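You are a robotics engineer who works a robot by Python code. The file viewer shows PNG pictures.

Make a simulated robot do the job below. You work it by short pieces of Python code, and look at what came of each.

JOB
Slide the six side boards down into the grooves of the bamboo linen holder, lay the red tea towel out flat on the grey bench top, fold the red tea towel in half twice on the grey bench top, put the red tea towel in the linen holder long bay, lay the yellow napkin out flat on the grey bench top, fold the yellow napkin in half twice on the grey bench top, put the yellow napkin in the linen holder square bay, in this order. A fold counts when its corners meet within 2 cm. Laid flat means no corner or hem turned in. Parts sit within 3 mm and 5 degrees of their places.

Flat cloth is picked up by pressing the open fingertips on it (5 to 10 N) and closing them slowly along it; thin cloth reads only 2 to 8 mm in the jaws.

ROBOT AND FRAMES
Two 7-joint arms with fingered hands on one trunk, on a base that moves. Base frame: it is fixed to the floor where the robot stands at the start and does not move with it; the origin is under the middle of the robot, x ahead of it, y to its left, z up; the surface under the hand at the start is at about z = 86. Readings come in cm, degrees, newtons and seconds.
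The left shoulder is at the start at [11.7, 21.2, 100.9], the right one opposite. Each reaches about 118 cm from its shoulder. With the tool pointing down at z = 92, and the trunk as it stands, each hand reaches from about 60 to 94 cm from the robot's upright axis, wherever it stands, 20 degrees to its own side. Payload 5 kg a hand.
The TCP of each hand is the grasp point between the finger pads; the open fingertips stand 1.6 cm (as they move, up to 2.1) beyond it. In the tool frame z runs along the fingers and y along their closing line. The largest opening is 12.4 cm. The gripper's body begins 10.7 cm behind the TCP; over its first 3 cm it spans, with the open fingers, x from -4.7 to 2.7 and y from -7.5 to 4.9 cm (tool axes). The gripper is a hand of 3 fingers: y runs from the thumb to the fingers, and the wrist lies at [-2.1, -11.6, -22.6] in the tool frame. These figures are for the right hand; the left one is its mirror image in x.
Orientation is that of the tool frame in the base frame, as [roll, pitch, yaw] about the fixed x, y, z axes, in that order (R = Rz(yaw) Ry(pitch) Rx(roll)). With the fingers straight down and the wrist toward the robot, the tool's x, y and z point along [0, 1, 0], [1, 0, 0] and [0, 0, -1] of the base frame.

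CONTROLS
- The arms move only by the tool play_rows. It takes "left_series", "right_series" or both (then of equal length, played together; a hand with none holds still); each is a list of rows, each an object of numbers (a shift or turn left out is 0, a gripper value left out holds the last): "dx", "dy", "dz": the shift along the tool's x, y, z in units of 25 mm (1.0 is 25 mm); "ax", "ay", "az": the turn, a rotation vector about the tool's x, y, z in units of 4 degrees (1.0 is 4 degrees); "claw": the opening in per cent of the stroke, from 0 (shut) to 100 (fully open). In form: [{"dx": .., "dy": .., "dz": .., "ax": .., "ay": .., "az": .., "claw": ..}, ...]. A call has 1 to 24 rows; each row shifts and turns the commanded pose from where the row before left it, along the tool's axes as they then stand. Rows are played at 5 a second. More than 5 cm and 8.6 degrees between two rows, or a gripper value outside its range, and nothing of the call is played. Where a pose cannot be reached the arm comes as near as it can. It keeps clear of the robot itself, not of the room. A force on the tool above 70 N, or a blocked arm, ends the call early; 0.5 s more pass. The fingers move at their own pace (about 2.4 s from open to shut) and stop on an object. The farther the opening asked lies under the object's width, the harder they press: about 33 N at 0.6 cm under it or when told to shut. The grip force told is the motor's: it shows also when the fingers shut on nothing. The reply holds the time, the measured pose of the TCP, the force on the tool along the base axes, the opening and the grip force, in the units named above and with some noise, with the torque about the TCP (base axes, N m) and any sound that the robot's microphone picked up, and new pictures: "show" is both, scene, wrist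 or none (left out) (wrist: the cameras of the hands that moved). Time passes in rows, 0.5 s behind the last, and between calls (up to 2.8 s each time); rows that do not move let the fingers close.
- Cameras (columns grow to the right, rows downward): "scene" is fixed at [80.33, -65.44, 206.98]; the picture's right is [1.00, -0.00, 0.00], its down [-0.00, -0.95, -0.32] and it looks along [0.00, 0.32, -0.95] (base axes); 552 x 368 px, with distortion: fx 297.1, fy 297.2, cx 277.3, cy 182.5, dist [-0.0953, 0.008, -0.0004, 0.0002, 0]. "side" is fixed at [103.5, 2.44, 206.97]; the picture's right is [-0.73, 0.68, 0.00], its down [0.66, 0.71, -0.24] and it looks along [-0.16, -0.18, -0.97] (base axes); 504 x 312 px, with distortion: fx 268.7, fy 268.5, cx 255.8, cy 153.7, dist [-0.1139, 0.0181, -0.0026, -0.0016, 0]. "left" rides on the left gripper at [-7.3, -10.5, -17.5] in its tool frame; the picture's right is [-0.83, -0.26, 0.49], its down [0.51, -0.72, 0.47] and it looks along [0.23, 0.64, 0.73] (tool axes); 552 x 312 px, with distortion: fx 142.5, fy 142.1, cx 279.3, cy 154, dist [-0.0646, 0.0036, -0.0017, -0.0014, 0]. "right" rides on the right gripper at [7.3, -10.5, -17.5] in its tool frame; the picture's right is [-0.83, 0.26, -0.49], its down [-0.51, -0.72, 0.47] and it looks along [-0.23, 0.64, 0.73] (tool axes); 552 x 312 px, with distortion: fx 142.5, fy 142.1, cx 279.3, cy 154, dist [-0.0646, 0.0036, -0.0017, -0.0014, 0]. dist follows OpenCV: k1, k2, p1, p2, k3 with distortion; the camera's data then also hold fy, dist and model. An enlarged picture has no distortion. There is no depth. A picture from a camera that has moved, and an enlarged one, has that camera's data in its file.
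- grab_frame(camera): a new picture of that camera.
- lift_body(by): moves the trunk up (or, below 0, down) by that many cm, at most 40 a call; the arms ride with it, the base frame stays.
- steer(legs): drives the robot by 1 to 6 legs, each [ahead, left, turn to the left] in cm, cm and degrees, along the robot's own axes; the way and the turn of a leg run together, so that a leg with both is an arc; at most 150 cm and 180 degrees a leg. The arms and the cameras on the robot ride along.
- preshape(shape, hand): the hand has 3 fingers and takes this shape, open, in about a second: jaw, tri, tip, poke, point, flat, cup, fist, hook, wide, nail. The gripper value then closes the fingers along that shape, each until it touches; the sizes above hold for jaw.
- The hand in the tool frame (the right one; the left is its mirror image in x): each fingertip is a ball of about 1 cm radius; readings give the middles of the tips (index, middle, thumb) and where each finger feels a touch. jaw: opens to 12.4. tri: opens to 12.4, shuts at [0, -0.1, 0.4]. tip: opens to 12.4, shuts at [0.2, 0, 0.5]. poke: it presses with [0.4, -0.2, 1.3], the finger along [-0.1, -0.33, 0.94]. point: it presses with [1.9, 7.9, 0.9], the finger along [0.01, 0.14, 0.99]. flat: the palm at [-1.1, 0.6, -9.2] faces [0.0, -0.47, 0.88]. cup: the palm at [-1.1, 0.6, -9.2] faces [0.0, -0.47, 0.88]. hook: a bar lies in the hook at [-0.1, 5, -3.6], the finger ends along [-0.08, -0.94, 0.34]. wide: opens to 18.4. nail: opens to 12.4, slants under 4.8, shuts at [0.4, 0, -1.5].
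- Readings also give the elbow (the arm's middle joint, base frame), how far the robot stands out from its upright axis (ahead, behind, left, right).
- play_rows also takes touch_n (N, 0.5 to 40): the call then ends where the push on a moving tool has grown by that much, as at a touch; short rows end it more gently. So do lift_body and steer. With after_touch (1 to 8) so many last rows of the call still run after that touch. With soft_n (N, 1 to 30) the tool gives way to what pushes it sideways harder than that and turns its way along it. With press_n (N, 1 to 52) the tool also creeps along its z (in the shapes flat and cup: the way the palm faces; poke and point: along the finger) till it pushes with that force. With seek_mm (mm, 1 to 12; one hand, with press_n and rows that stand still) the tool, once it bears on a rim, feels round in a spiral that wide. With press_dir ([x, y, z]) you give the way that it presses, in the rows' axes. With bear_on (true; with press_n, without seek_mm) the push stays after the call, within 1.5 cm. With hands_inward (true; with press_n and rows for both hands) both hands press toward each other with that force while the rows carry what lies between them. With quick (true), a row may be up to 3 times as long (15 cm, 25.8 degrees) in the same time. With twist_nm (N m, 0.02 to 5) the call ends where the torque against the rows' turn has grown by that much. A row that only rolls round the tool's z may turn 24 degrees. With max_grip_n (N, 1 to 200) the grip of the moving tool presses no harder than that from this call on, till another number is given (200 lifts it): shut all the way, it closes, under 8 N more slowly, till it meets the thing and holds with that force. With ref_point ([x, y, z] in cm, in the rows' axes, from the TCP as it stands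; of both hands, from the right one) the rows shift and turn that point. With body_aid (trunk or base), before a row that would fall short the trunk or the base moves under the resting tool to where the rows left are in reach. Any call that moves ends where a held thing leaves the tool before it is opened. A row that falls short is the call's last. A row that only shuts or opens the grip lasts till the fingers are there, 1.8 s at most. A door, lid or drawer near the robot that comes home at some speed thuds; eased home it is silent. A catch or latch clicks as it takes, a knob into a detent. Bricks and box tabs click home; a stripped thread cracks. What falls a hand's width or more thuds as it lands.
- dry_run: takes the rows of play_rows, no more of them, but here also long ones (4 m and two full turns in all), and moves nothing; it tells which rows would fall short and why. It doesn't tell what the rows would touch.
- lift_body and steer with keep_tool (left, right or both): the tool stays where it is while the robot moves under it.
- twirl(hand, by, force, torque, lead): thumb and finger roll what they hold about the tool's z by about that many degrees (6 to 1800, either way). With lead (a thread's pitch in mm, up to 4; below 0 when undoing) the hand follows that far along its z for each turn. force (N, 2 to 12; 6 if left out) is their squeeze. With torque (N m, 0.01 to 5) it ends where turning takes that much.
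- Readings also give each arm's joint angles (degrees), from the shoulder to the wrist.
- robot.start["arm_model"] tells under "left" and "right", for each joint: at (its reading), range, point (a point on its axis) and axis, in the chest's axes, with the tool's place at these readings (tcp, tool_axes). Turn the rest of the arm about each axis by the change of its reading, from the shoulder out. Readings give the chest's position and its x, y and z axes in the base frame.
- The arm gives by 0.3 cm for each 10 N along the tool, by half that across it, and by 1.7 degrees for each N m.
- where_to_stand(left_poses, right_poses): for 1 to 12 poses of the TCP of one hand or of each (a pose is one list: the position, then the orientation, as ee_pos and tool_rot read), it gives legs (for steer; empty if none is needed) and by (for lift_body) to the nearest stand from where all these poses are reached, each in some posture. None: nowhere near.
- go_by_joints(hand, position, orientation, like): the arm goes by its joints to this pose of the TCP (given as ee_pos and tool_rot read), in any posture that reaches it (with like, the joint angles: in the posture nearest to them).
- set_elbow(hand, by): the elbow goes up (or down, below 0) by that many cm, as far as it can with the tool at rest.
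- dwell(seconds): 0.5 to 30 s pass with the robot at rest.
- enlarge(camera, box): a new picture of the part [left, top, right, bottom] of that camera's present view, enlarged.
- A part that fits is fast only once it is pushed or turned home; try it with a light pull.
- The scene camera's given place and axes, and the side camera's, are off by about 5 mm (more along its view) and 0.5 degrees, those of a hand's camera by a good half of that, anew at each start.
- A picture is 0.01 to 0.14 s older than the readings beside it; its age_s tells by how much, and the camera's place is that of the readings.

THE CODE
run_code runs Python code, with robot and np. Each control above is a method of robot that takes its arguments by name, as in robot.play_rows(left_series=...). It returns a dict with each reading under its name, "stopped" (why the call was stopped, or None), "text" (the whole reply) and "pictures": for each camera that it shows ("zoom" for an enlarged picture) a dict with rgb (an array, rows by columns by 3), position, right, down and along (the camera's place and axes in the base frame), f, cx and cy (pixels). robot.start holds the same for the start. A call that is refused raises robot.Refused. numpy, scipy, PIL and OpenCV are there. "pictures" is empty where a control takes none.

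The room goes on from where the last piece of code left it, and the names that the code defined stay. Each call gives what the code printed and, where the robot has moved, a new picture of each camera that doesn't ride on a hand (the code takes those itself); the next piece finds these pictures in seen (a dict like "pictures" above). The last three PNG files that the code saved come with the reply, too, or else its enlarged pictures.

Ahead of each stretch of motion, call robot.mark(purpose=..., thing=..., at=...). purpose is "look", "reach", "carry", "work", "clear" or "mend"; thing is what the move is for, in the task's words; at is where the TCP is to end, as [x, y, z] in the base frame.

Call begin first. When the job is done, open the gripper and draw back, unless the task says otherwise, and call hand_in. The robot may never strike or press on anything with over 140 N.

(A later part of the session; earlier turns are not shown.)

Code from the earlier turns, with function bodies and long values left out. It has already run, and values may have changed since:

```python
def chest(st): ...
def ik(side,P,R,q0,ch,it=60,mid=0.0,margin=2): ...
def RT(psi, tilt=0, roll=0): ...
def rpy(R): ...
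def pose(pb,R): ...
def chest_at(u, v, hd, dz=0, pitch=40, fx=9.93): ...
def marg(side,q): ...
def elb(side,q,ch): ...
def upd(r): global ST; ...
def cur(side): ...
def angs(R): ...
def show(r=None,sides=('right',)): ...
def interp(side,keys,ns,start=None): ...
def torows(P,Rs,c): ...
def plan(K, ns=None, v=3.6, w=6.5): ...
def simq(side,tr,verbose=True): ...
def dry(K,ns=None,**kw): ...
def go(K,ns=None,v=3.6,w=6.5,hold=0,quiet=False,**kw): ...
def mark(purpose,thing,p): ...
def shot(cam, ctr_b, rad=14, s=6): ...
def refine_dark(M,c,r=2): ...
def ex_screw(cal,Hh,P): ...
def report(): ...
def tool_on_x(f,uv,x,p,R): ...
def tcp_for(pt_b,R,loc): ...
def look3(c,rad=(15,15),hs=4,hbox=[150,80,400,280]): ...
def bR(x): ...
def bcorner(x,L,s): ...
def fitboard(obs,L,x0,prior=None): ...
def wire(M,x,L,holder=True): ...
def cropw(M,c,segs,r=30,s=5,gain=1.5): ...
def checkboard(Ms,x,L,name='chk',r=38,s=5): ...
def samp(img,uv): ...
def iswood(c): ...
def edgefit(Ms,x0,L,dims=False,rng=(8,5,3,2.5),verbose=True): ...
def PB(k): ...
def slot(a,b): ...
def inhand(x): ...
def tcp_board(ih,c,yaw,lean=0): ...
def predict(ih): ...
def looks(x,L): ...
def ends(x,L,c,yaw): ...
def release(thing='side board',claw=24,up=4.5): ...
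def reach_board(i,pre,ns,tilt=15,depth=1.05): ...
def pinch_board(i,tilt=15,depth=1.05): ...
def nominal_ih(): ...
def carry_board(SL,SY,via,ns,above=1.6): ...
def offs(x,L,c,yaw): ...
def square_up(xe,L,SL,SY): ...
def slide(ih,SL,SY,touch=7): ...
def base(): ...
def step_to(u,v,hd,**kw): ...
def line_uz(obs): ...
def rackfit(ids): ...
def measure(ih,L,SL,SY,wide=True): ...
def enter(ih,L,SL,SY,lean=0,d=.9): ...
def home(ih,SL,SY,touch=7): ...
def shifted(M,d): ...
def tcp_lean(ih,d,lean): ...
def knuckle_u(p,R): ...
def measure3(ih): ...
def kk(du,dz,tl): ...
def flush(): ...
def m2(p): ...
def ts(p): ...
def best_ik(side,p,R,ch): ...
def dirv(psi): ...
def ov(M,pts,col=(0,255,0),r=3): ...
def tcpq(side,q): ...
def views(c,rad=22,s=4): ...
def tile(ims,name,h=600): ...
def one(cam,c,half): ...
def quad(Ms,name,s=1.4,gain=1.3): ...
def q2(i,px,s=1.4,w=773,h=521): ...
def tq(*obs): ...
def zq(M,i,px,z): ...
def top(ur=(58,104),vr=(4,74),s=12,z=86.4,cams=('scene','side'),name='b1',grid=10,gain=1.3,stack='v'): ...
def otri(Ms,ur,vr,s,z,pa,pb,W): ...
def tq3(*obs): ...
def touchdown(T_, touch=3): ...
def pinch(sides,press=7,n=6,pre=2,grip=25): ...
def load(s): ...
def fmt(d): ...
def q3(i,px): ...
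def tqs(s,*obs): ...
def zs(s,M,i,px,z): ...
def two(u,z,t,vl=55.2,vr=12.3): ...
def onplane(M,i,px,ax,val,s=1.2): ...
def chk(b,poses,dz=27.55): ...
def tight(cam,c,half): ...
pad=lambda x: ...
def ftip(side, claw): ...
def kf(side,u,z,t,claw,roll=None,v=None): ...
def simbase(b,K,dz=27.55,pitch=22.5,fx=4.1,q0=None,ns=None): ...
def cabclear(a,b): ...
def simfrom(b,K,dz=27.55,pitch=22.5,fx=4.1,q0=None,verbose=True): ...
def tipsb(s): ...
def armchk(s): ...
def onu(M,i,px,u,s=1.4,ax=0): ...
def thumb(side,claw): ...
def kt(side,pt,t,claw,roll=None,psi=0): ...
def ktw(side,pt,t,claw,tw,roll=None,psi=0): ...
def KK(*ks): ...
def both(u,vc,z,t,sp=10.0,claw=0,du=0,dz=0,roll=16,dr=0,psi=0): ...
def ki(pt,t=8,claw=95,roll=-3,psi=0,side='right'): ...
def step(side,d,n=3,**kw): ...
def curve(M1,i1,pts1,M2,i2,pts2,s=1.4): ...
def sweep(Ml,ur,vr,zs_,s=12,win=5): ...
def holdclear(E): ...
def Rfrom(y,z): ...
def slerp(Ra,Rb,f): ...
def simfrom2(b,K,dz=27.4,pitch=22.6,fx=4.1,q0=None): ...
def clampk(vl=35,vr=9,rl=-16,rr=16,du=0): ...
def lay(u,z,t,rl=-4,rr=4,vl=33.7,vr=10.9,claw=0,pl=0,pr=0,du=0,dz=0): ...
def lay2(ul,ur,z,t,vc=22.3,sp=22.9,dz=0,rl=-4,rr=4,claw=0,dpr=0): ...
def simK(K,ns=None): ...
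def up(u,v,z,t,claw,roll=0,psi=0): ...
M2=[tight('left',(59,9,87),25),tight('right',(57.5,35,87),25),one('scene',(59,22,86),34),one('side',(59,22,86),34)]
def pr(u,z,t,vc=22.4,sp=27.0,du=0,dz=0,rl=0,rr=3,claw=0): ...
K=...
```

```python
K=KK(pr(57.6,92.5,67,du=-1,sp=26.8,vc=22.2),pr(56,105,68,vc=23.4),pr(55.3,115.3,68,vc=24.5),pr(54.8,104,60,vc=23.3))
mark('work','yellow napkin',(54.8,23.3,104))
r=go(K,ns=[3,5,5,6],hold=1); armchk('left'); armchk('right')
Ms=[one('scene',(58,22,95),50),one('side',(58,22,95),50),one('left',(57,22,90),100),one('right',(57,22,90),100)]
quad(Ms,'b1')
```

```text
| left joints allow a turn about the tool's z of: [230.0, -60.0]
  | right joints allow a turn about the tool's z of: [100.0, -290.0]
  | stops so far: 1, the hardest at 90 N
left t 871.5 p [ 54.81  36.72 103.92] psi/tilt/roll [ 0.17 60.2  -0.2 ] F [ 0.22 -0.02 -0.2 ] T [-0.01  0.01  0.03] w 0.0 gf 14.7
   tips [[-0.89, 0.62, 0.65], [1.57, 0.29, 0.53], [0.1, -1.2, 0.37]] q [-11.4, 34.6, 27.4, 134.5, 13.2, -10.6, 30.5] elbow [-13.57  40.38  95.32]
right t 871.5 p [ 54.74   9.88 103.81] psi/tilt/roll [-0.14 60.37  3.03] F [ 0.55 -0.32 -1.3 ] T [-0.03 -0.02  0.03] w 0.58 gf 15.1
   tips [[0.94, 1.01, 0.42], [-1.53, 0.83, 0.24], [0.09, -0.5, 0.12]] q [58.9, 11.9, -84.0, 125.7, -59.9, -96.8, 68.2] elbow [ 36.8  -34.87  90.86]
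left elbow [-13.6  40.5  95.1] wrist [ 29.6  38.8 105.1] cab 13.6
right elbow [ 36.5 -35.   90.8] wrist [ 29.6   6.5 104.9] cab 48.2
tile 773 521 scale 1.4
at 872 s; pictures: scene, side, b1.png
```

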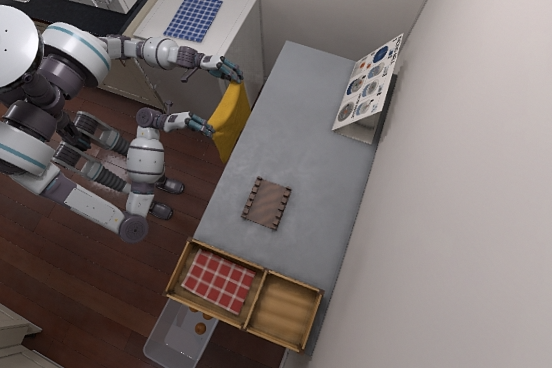

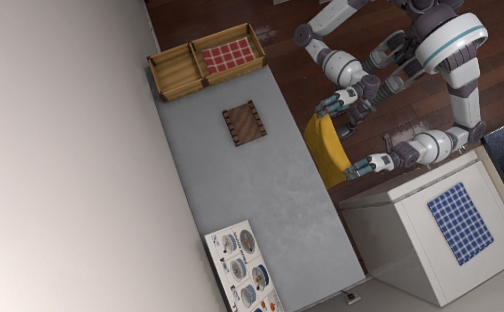

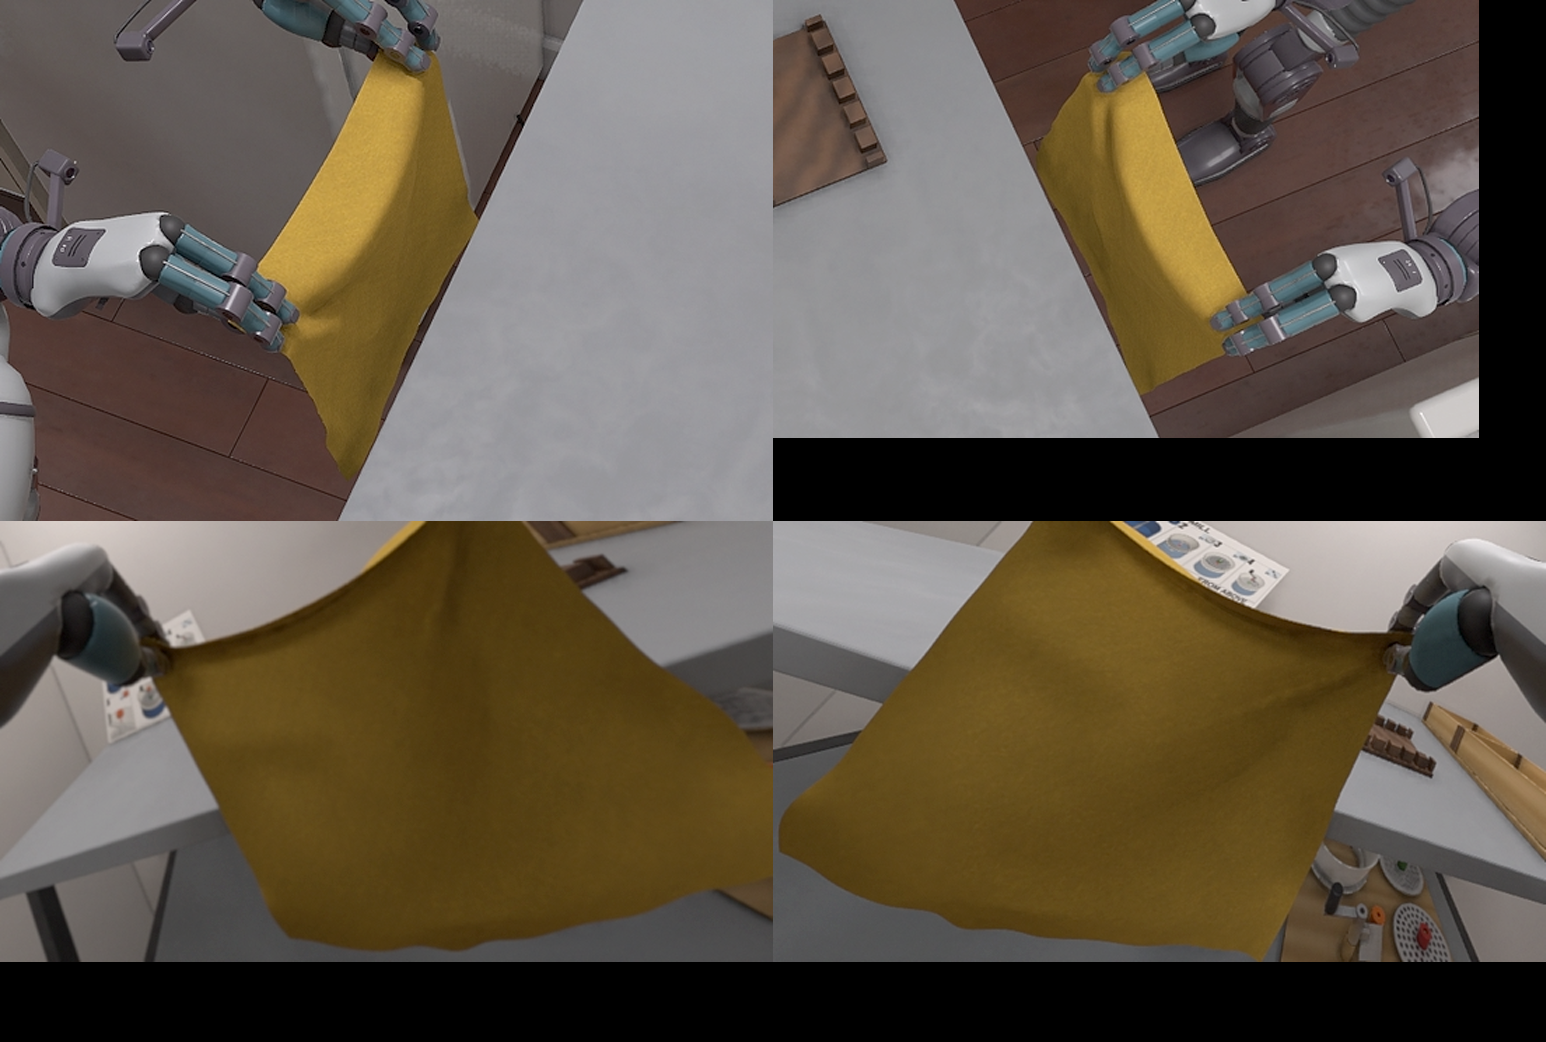

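```python
K=KK(pr(60.5,100.8,50,vc=22.6,sp=27.1),pr(74,100.5,38,sp=27.2))
mark('work','yellow napkin',(74,22.4,100.5))
r=go(K,ns=[4,8],hold=1); armchk('left'); armchk('right')
Ms=[one('scene',(68,22,92),45),one('side',(68,22,92),45),one('left',(64,22,88),80),one('right',(64,22,88),80)]
quad(Ms,'b1')
```

```text
| left joints allow a turn about the tool's z of: [30.0, -90.0]
  | right joints allow a turn about the tool's z of: [90.0, -300.0]
  | stops so far: 1, the hardest at 90 N
left t 874.9 p [ 73.97  35.95 100.53] psi/tilt/roll [-0.  37.6  0. ] F [-0.65 -0.25  0.  ] T [-0.04 -0.03  0.  ] w 0.0 gf 14.8
   tips [[-0.89, 0.62, 0.65], [1.57, 0.29, 0.53], [0.13, -1.06, 0.42]] q [25.9, 52.9, -2.5, 116.7, 22.5, -38.8, 33.7] elbow [ 10.46  50.9  100.27]
right t 874.9 p [ 74.09   8.62 100.71] psi/tilt/roll [-0.12 37.97  2.79] F [-0.57  0.64  0.5 ] T [0.03 0.01 0.  ] w 0.58 gf 14.9
   tips [[0.94, 1.01, 0.42], [-1.53, 0.83, 0.24], [0.09, -0.5, 0.12]] q [65.6, 11.6, -63.7, 110.5, -23.5, -85.8, 65.8] elbow [ 41.44 -34.7   95.27]
left elbow [ 10.1  50.9 100.1] wrist [ 51.1  38.1 111.2] cab 13.6
right elbow [ 41.6 -34.9  95.2] wrist [ 51.1   5.4 111.2] cab 54.6
tile 773 521 scale 1.4
at 875 s; pictures: scene, side, b1.png
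```

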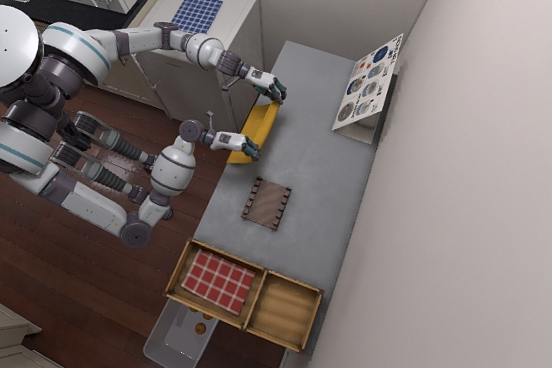

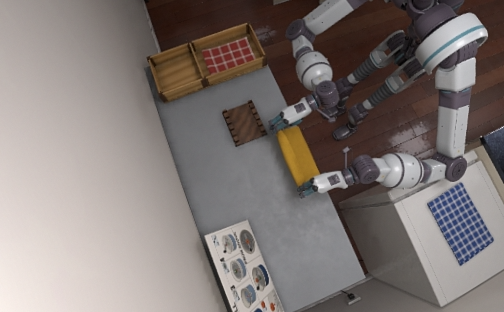

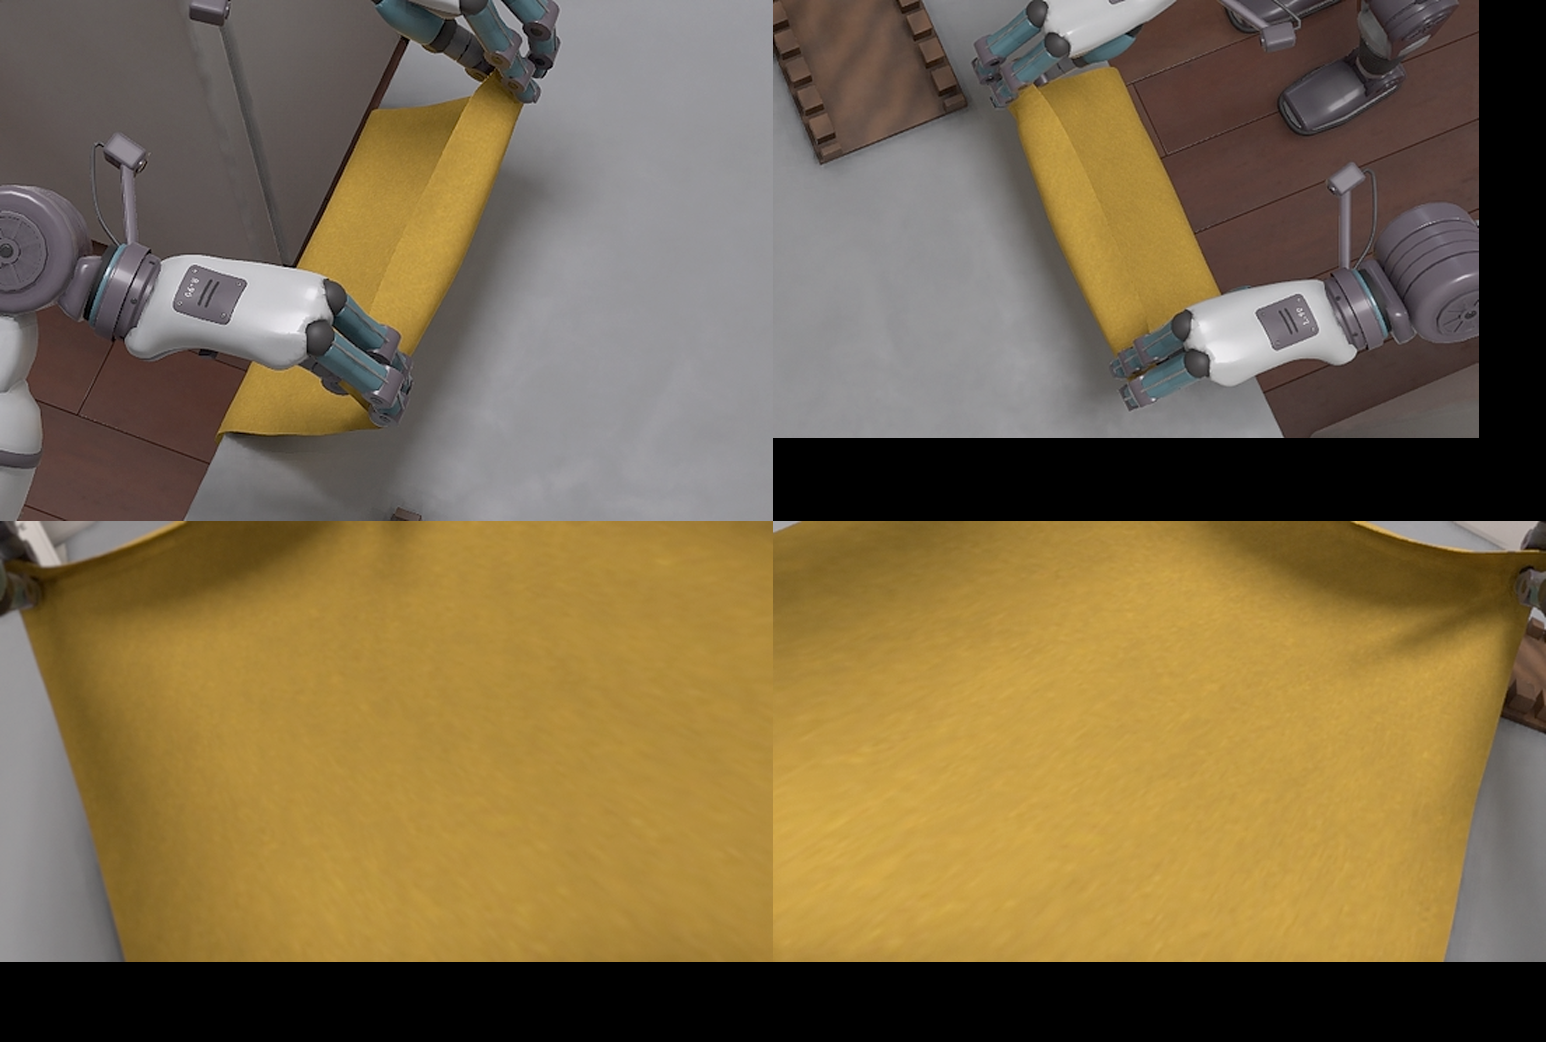

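```python
K=KK(pr(82.5,100.3,30,sp=27.2))
mark('work','yellow napkin',(82.5,22.4,100.3))
r=go(K,ns=[7],hold=1)
Ms=[one('scene',(70,22,92),45),one('side',(70,22,92),45),one('left',(64,22,86),80),one('right',(64,22,86),80)]
quad(Ms,'b1')
```

```text
| left joints allow a turn about the tool's z of: [200.0, -100.0]
  | right joints allow a turn about the tool's z of: [90.0, -250.0]
  | stops so far: 1, the hardest at 90 N
left t 877.3 p [ 82.64  36.04 100.16] psi/tilt/roll [-0.02 30.2   0.23] F [-0.23 -0.52 -0.6 ] T [-0.03  0.01  0.  ] w 0.0 gf 15.2
   tips [[-0.89, 0.62, 0.65], [1.57, 0.29, 0.53], [0.13, -1.06, 0.42]] q [45.6, 50.7, -16.0, 103.8, 30.7, -45.6, 26.6] elbow [ 19.99  49.45 101.82]
right t 877.3 p [ 82.49   8.96 100.24] psi/tilt/roll [ 0.41 29.87  3.  ] F [-0.92 -0.68 -0.4 ] T [-0.02 -0.02  0.05] w 0.58 gf 14.7
   tips [[0.94, 1.01, 0.42], [-1.53, 0.83, 0.24], [0.09, -0.5, 0.12]] q [71.1, 9.2, -58.7, 98.2, -10.5, -80.3, 62.7] elbow [ 45.16 -32.93  99.2 ]
tile 773 521 scale 1.4
at 877 s; pictures: scene, side, b1.png
```

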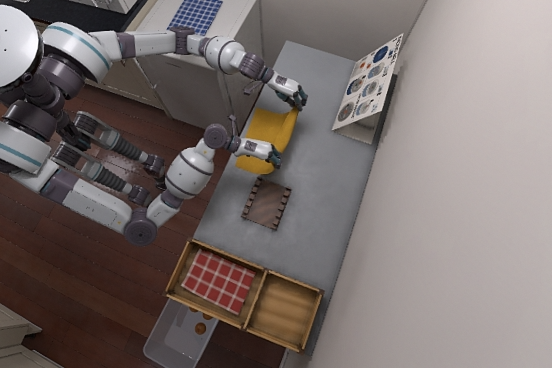

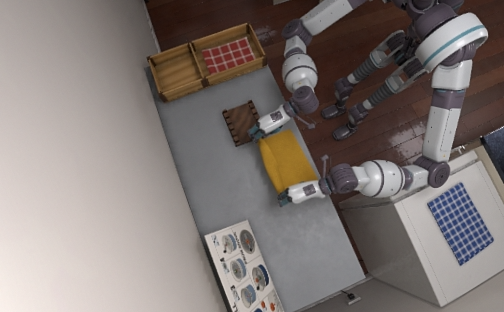

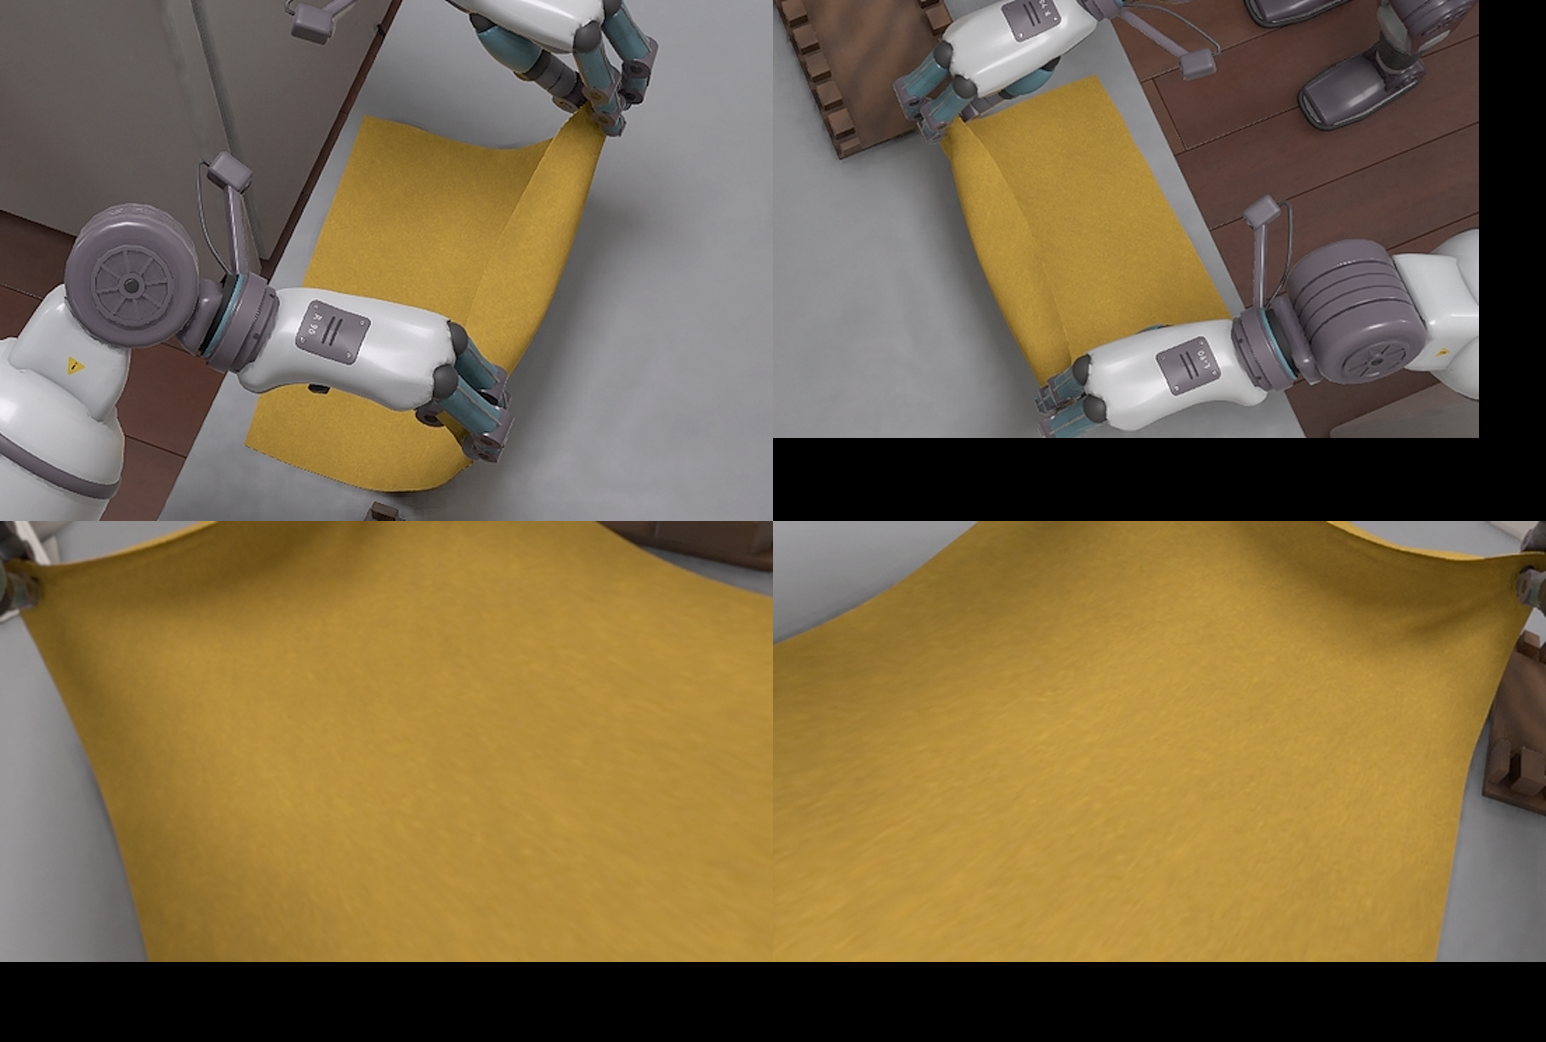

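```python
print('BL',zs(1.4,Ms[0],0,(364,115),86.3),'BR',tqs(1.4,(Ms[0],0,(245,445)),(Ms[1],1,(1097,74))), zs(1.4,Ms[0],0,(245,445),86.3))
Mt=top((55,90),(2,43),s=18,stack='h',grid=5)
```

```text
BL [62.02 36.8  86.3 ] BR (array([64.49,  6.26, 86.17]), array([0.11, 0.11])) [64.64  6.21 86.3 ]
at 877 s; pictures: b1.png
```

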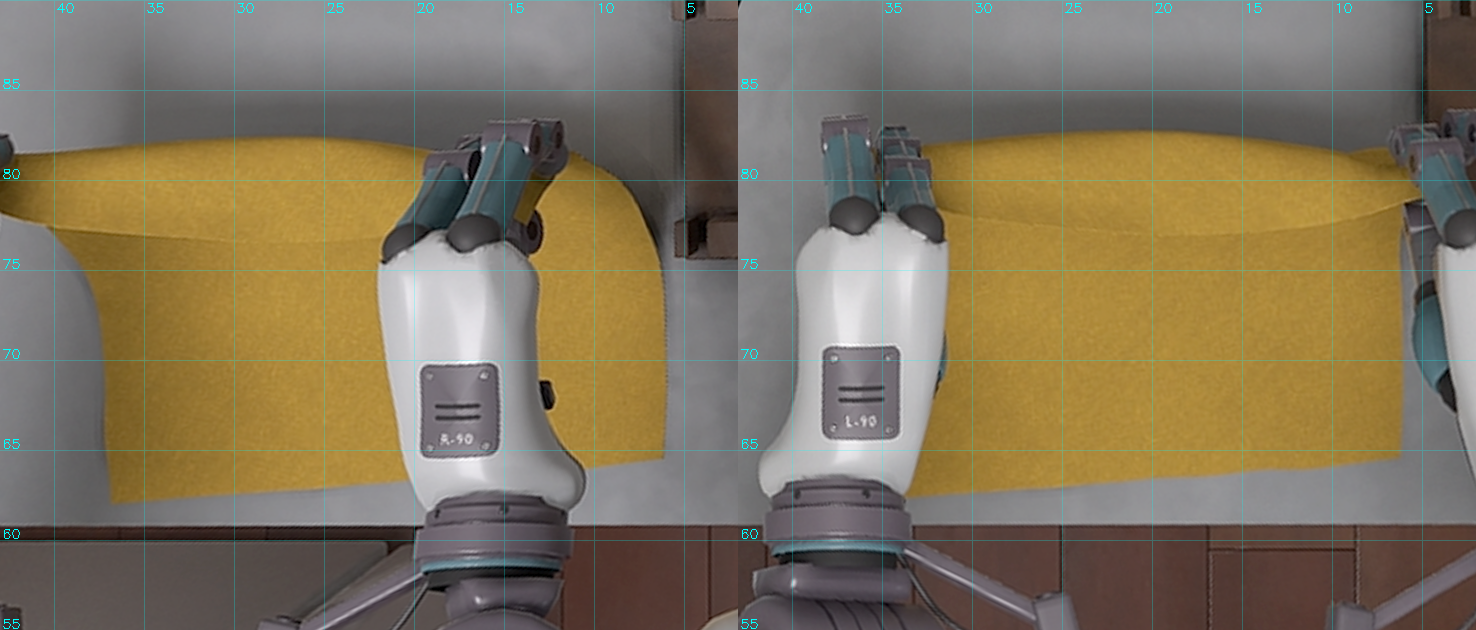

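```python
mark('work','yellow napkin',(73.5,22,95))
pl,Rl=cur('left'); prr,Rr=cur('right')
K={'left':[(pl+(2.4,-0.15,-0.2),Rl,0)],'right':[(prr+(0.2,0.05,-0.3),Rr,0)]}
r=go(K,ns=[3],quiet=True)
Mt=top((55,90),(2,43),s=18,stack='h',grid=5,name='b2')
K=KK(pr(80.5,98,34,sp=27.2,vc=22.1,du=.8),pr(75,94.2,44,sp=27.2,vc=21.8))
r=go(K,ns=[3,5],hold=1)
Ms=[one('scene',(72,22,90),40),one('side',(72,22,90),42),one('left',(68,22,88),80),one('right',(68,22,88),80)]
quad(Ms,'b1')
```

```text
| left joints allow a turn about the tool's z of: [30.0, -70.0]
  | right joints allow a turn about the tool's z of: [110.0, -120.0]
  | stops so far: 1, the hardest at 90 N
left t 880.6 p [75.16 35.43 94.28] psi/tilt/roll [ 0.29 43.8  -0.42] F [ 1.06  0.3  -1.2 ] T [-0.01  0.01 -0.01] w 0.0 gf 15.3
   tips [[-0.89, 0.62, 0.65], [1.57, 0.29, 0.53], [0.13, -1.06, 0.42]] q [22.0, 44.1, -1.8, 111.6, 13.0, -27.0, 32.4] elbow [ 8.34 45.89 94.36]
right t 880.6 p [75.05  8.19 94.33] psi/tilt/roll [-0.05 44.27  2.79] F [0.01 0.54 0.  ] T [0.   0.   0.01] w 0.62 gf 14.7
   tips [[0.94, 1.01, 0.42], [-1.53, 0.83, 0.24], [0.09, -0.5, 0.12]] q [61.5, 13.9, -67.9, 105.6, -34.5, -77.8, 74.1] elbow [ 38.57 -36.67  93.01]
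tile 773 521 scale 1.4
at 881 s; pictures: scene, side, b2.png, b1.png
```

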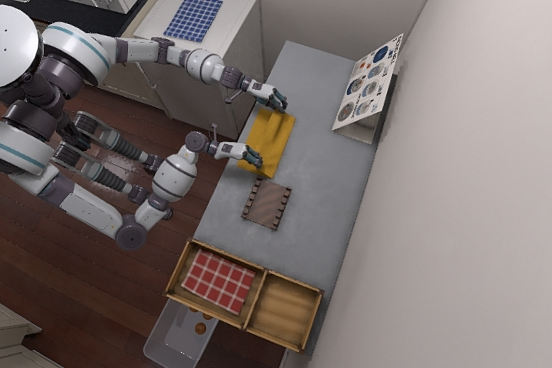

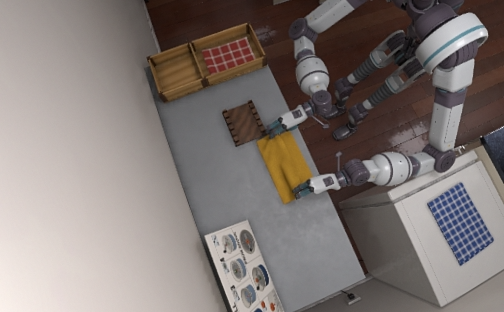

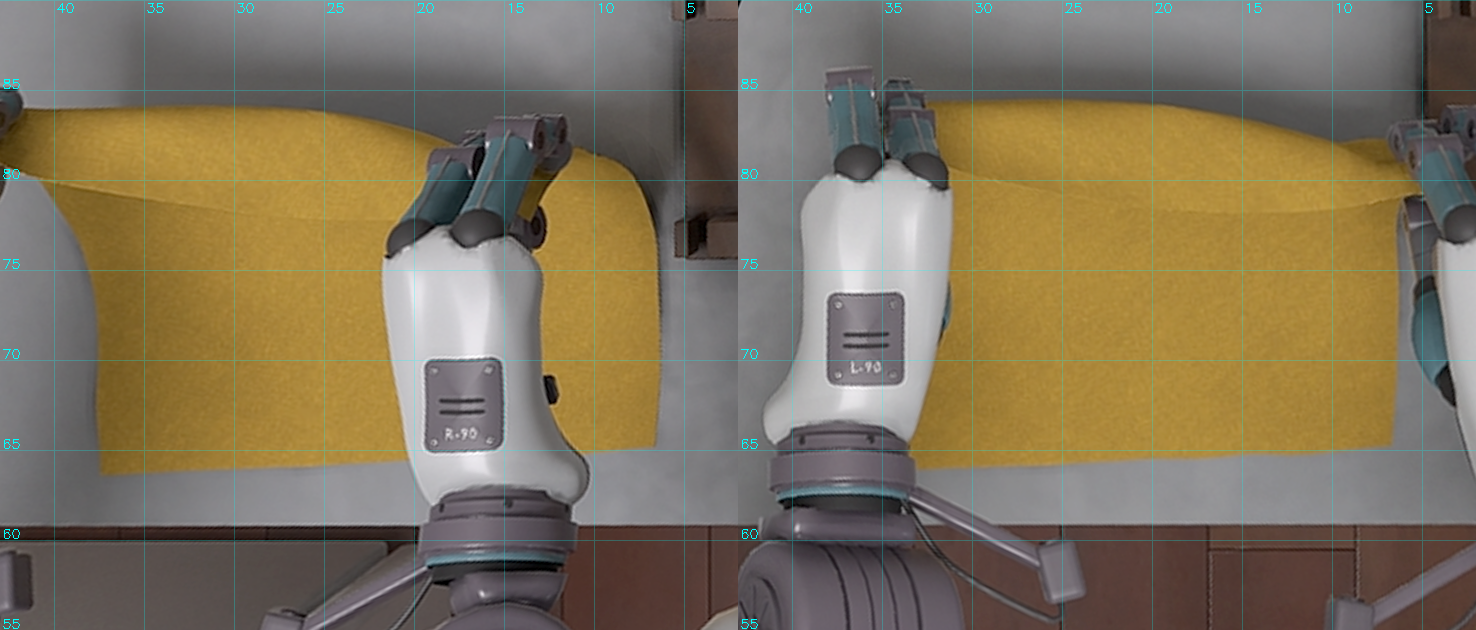

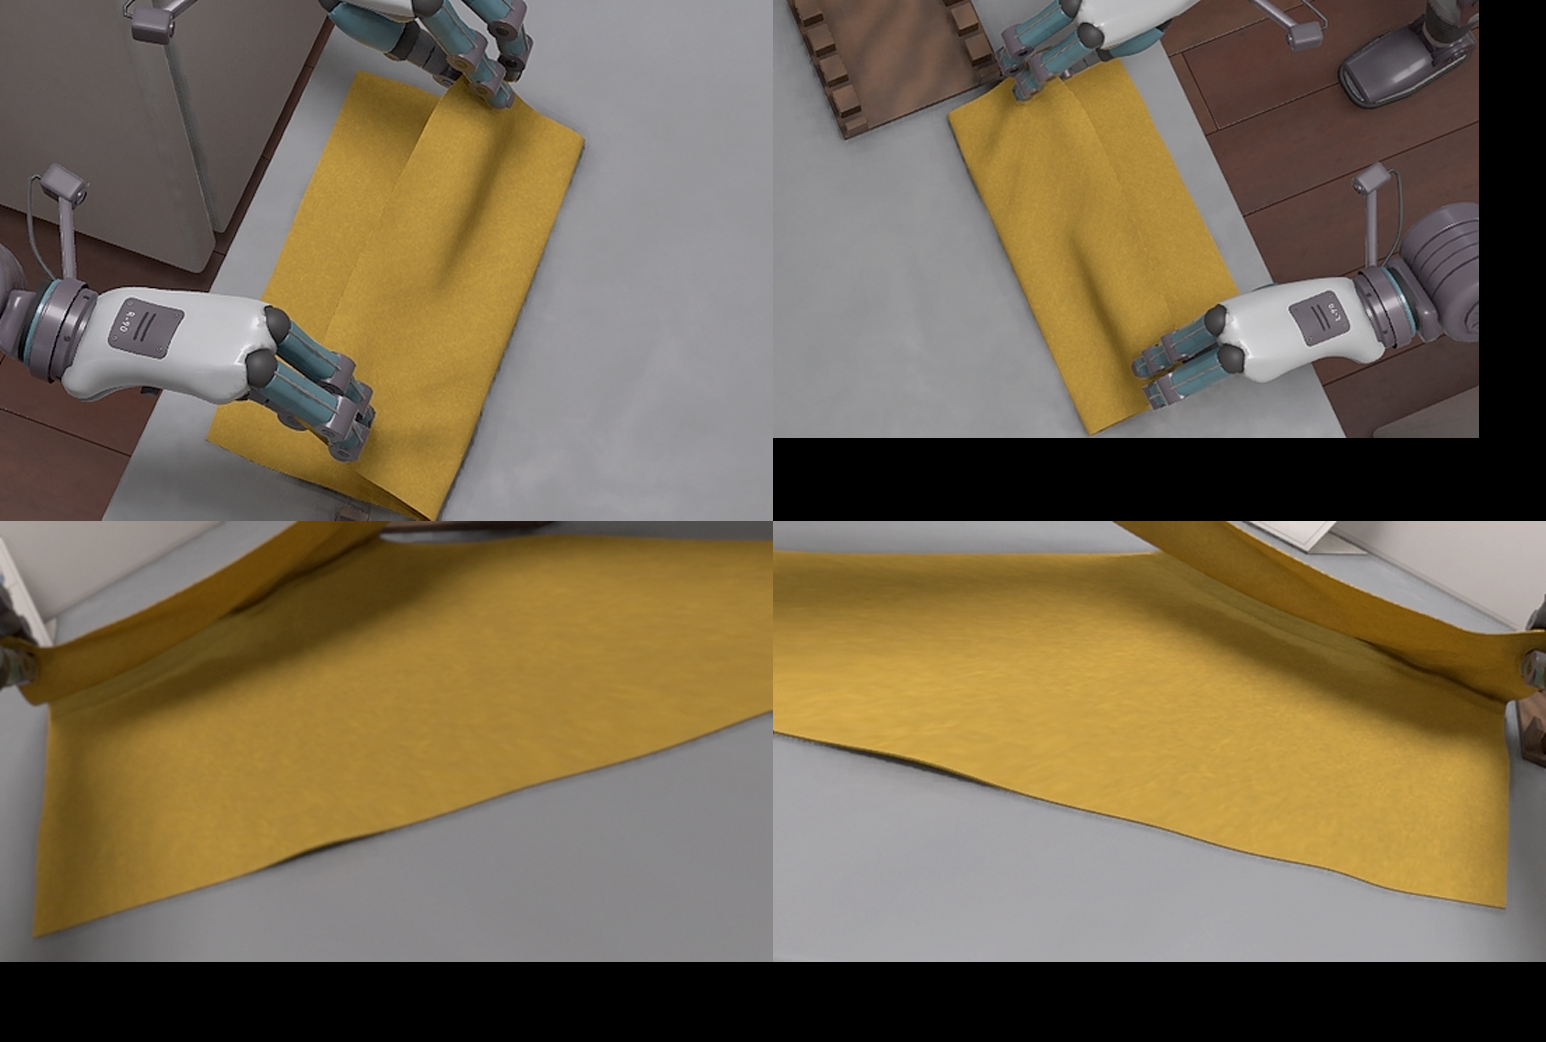

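```python
print('BL',zs(1.4,Ms[0],0,(357,71),86.3),'BR',zs(1.4,Ms[0],0,(206,440),86.3),'CL',tqs(1.4,(Ms[0],0,(585,140)),(Ms[1],1,(1090,434))),'CR',zs(1.4,Ms[1],1,(948,117),87))
K=KK(pr(73.8,98.0,44,sp=27.2,vc=21.9,du=-1.2))
r=go(K,ns=[4],hold=1,quiet=True)
Mt=top((55,90),(2,43),s=18,stack='h',grid=5,name='b2')
Ms=[one('scene',(72,22,90),42),one('side',(72,22,90),42),one('left',(68,22,88),80),one('right',(68,22,88),80)]
quad(Ms,'b1')
```

```text
BL [63.83 37.34 86.3 ] BR [65.16  6.56 86.3 ] CL (array([81.44, 37.71, 86.75]), array([0.08, 0.08])) CR [82.06  6.66 87.  ]
tile 773 521 scale 1.4
at 882 s; pictures: scene, side, b2.png, b1.png
```

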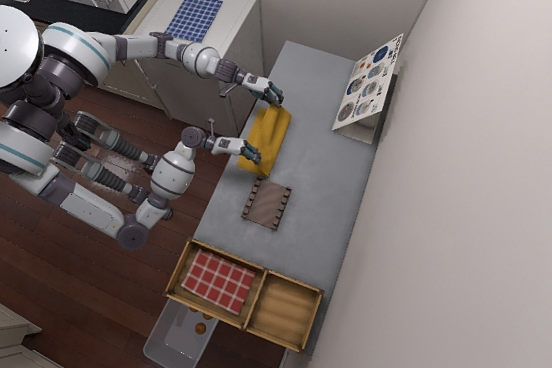

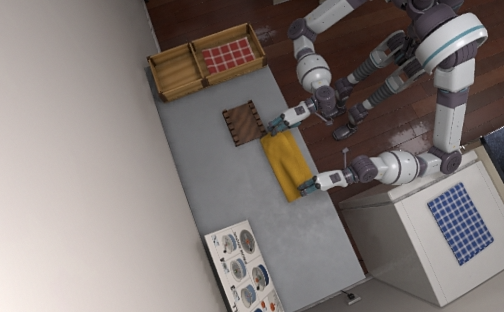

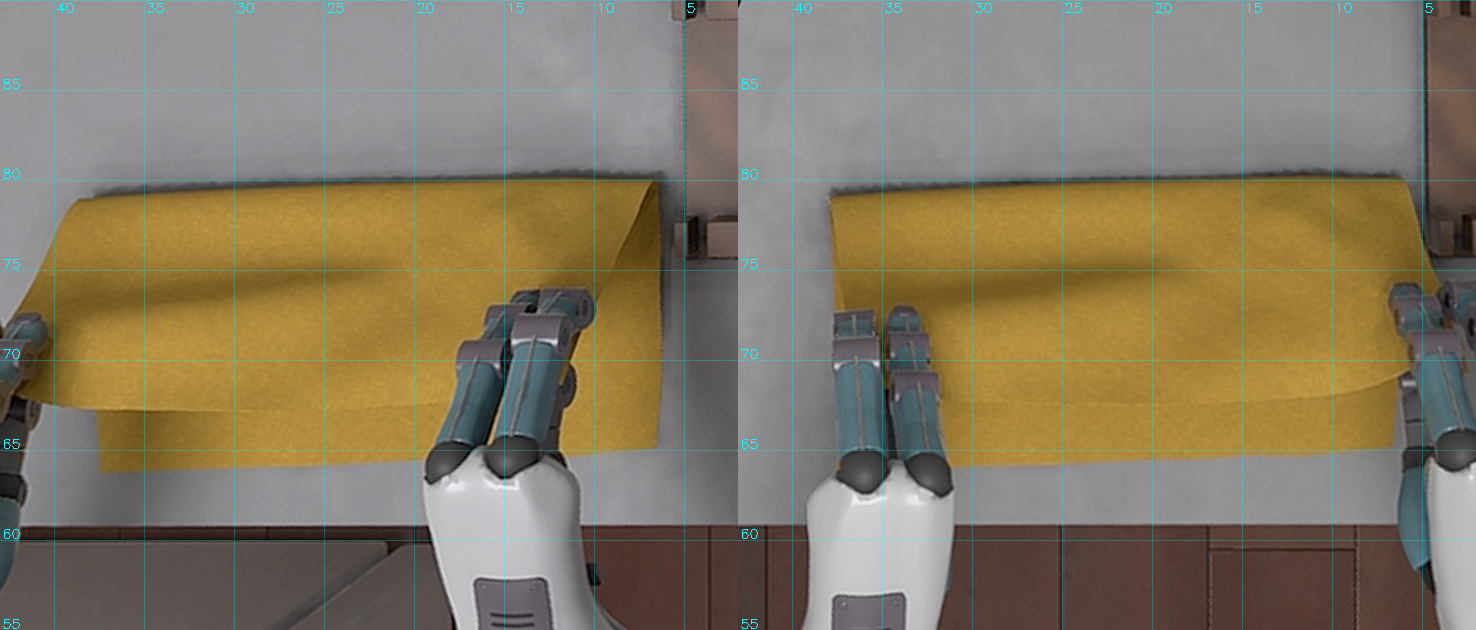

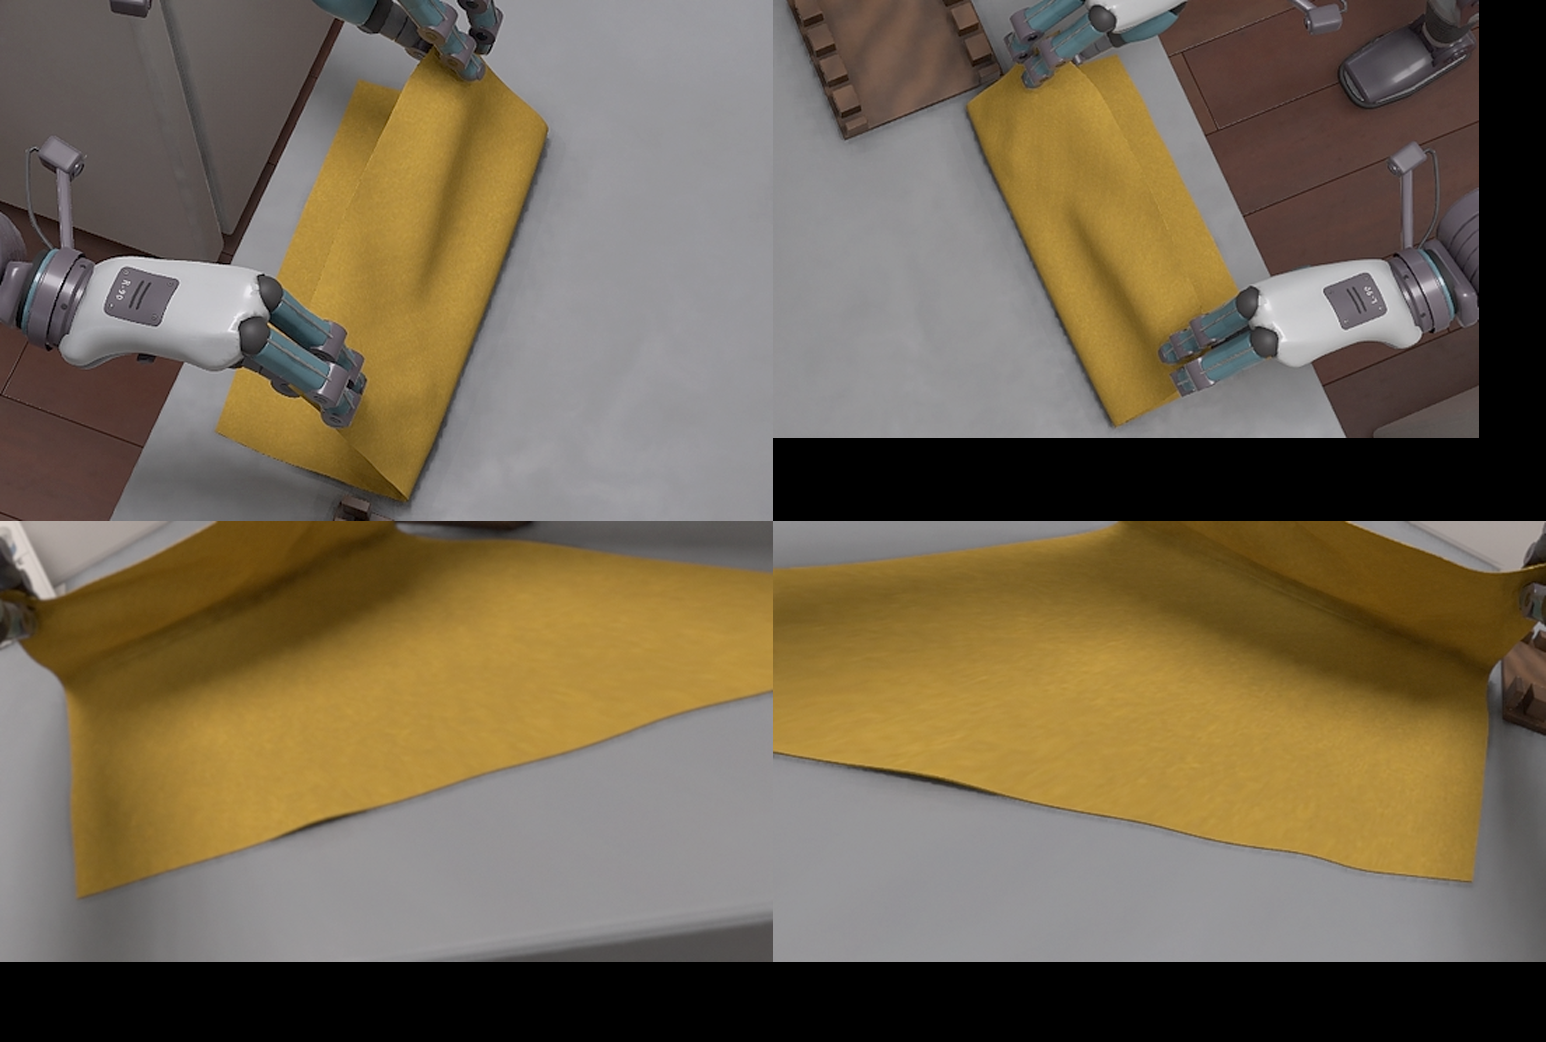

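```python
K=KK(pr(70.3,94.6,48,sp=27.2,vc=21.9,du=-1.3),pr(67.6,90.3,52,sp=27.2,vc=21.9,du=-1.35))
mark('work','yellow napkin',(67,21.9,89.4))
r=go(K,ns=[4,5],hold=1)
Mt=top((57,87),(2,43),s=22,stack='v',grid=5,name='b2')
Ms=[one('scene',(70,22,88),40),one('side',(70,22,88),42),one('left',(66,22,88),80),one('right',(66,22,88),80)]
quad(Ms,'b1')
```

```text
| left joints allow a turn about the tool's z of: [250.0, -70.0]
  | right joints allow a turn about the tool's z of: [140.0, -320.0]
  | stops so far: 1, the hardest at 90 N
left t 884.7 p [66.91 35.39 90.4 ] psi/tilt/roll [-0.26 51.9   0.32] F [-0.66  0.6  -0.1 ] T [-0.05 -0.01  0.  ] w 0.0 gf 14.9
   tips [[-0.89, 0.62, 0.65], [1.57, 0.29, 0.53], [0.13, -1.06, 0.42]] q [6.8, 35.1, 8.0, 115.7, 5.5, -12.6, 30.2] elbow [-2.04 40.11 90.36]
right t 884.7 p [68.21  8.18 90.36] psi/tilt/roll [ 0.21 51.86  2.92] F [-0.03 -0.76 -0.5 ] T [-0.02  0.02  0.  ] w 0.62 gf 15.3
   tips [[0.94, 1.01, 0.42], [-1.53, 0.83, 0.24], [0.09, -0.5, 0.12]] q [55.6, 15.8, -74.4, 108.1, -50.1, -79.1, 80.9] elbow [ 34.69 -38.52  90.01]
tile 773 521 scale 1.4
at 885 s; pictures: scene, side, b2.png, b1.png
```

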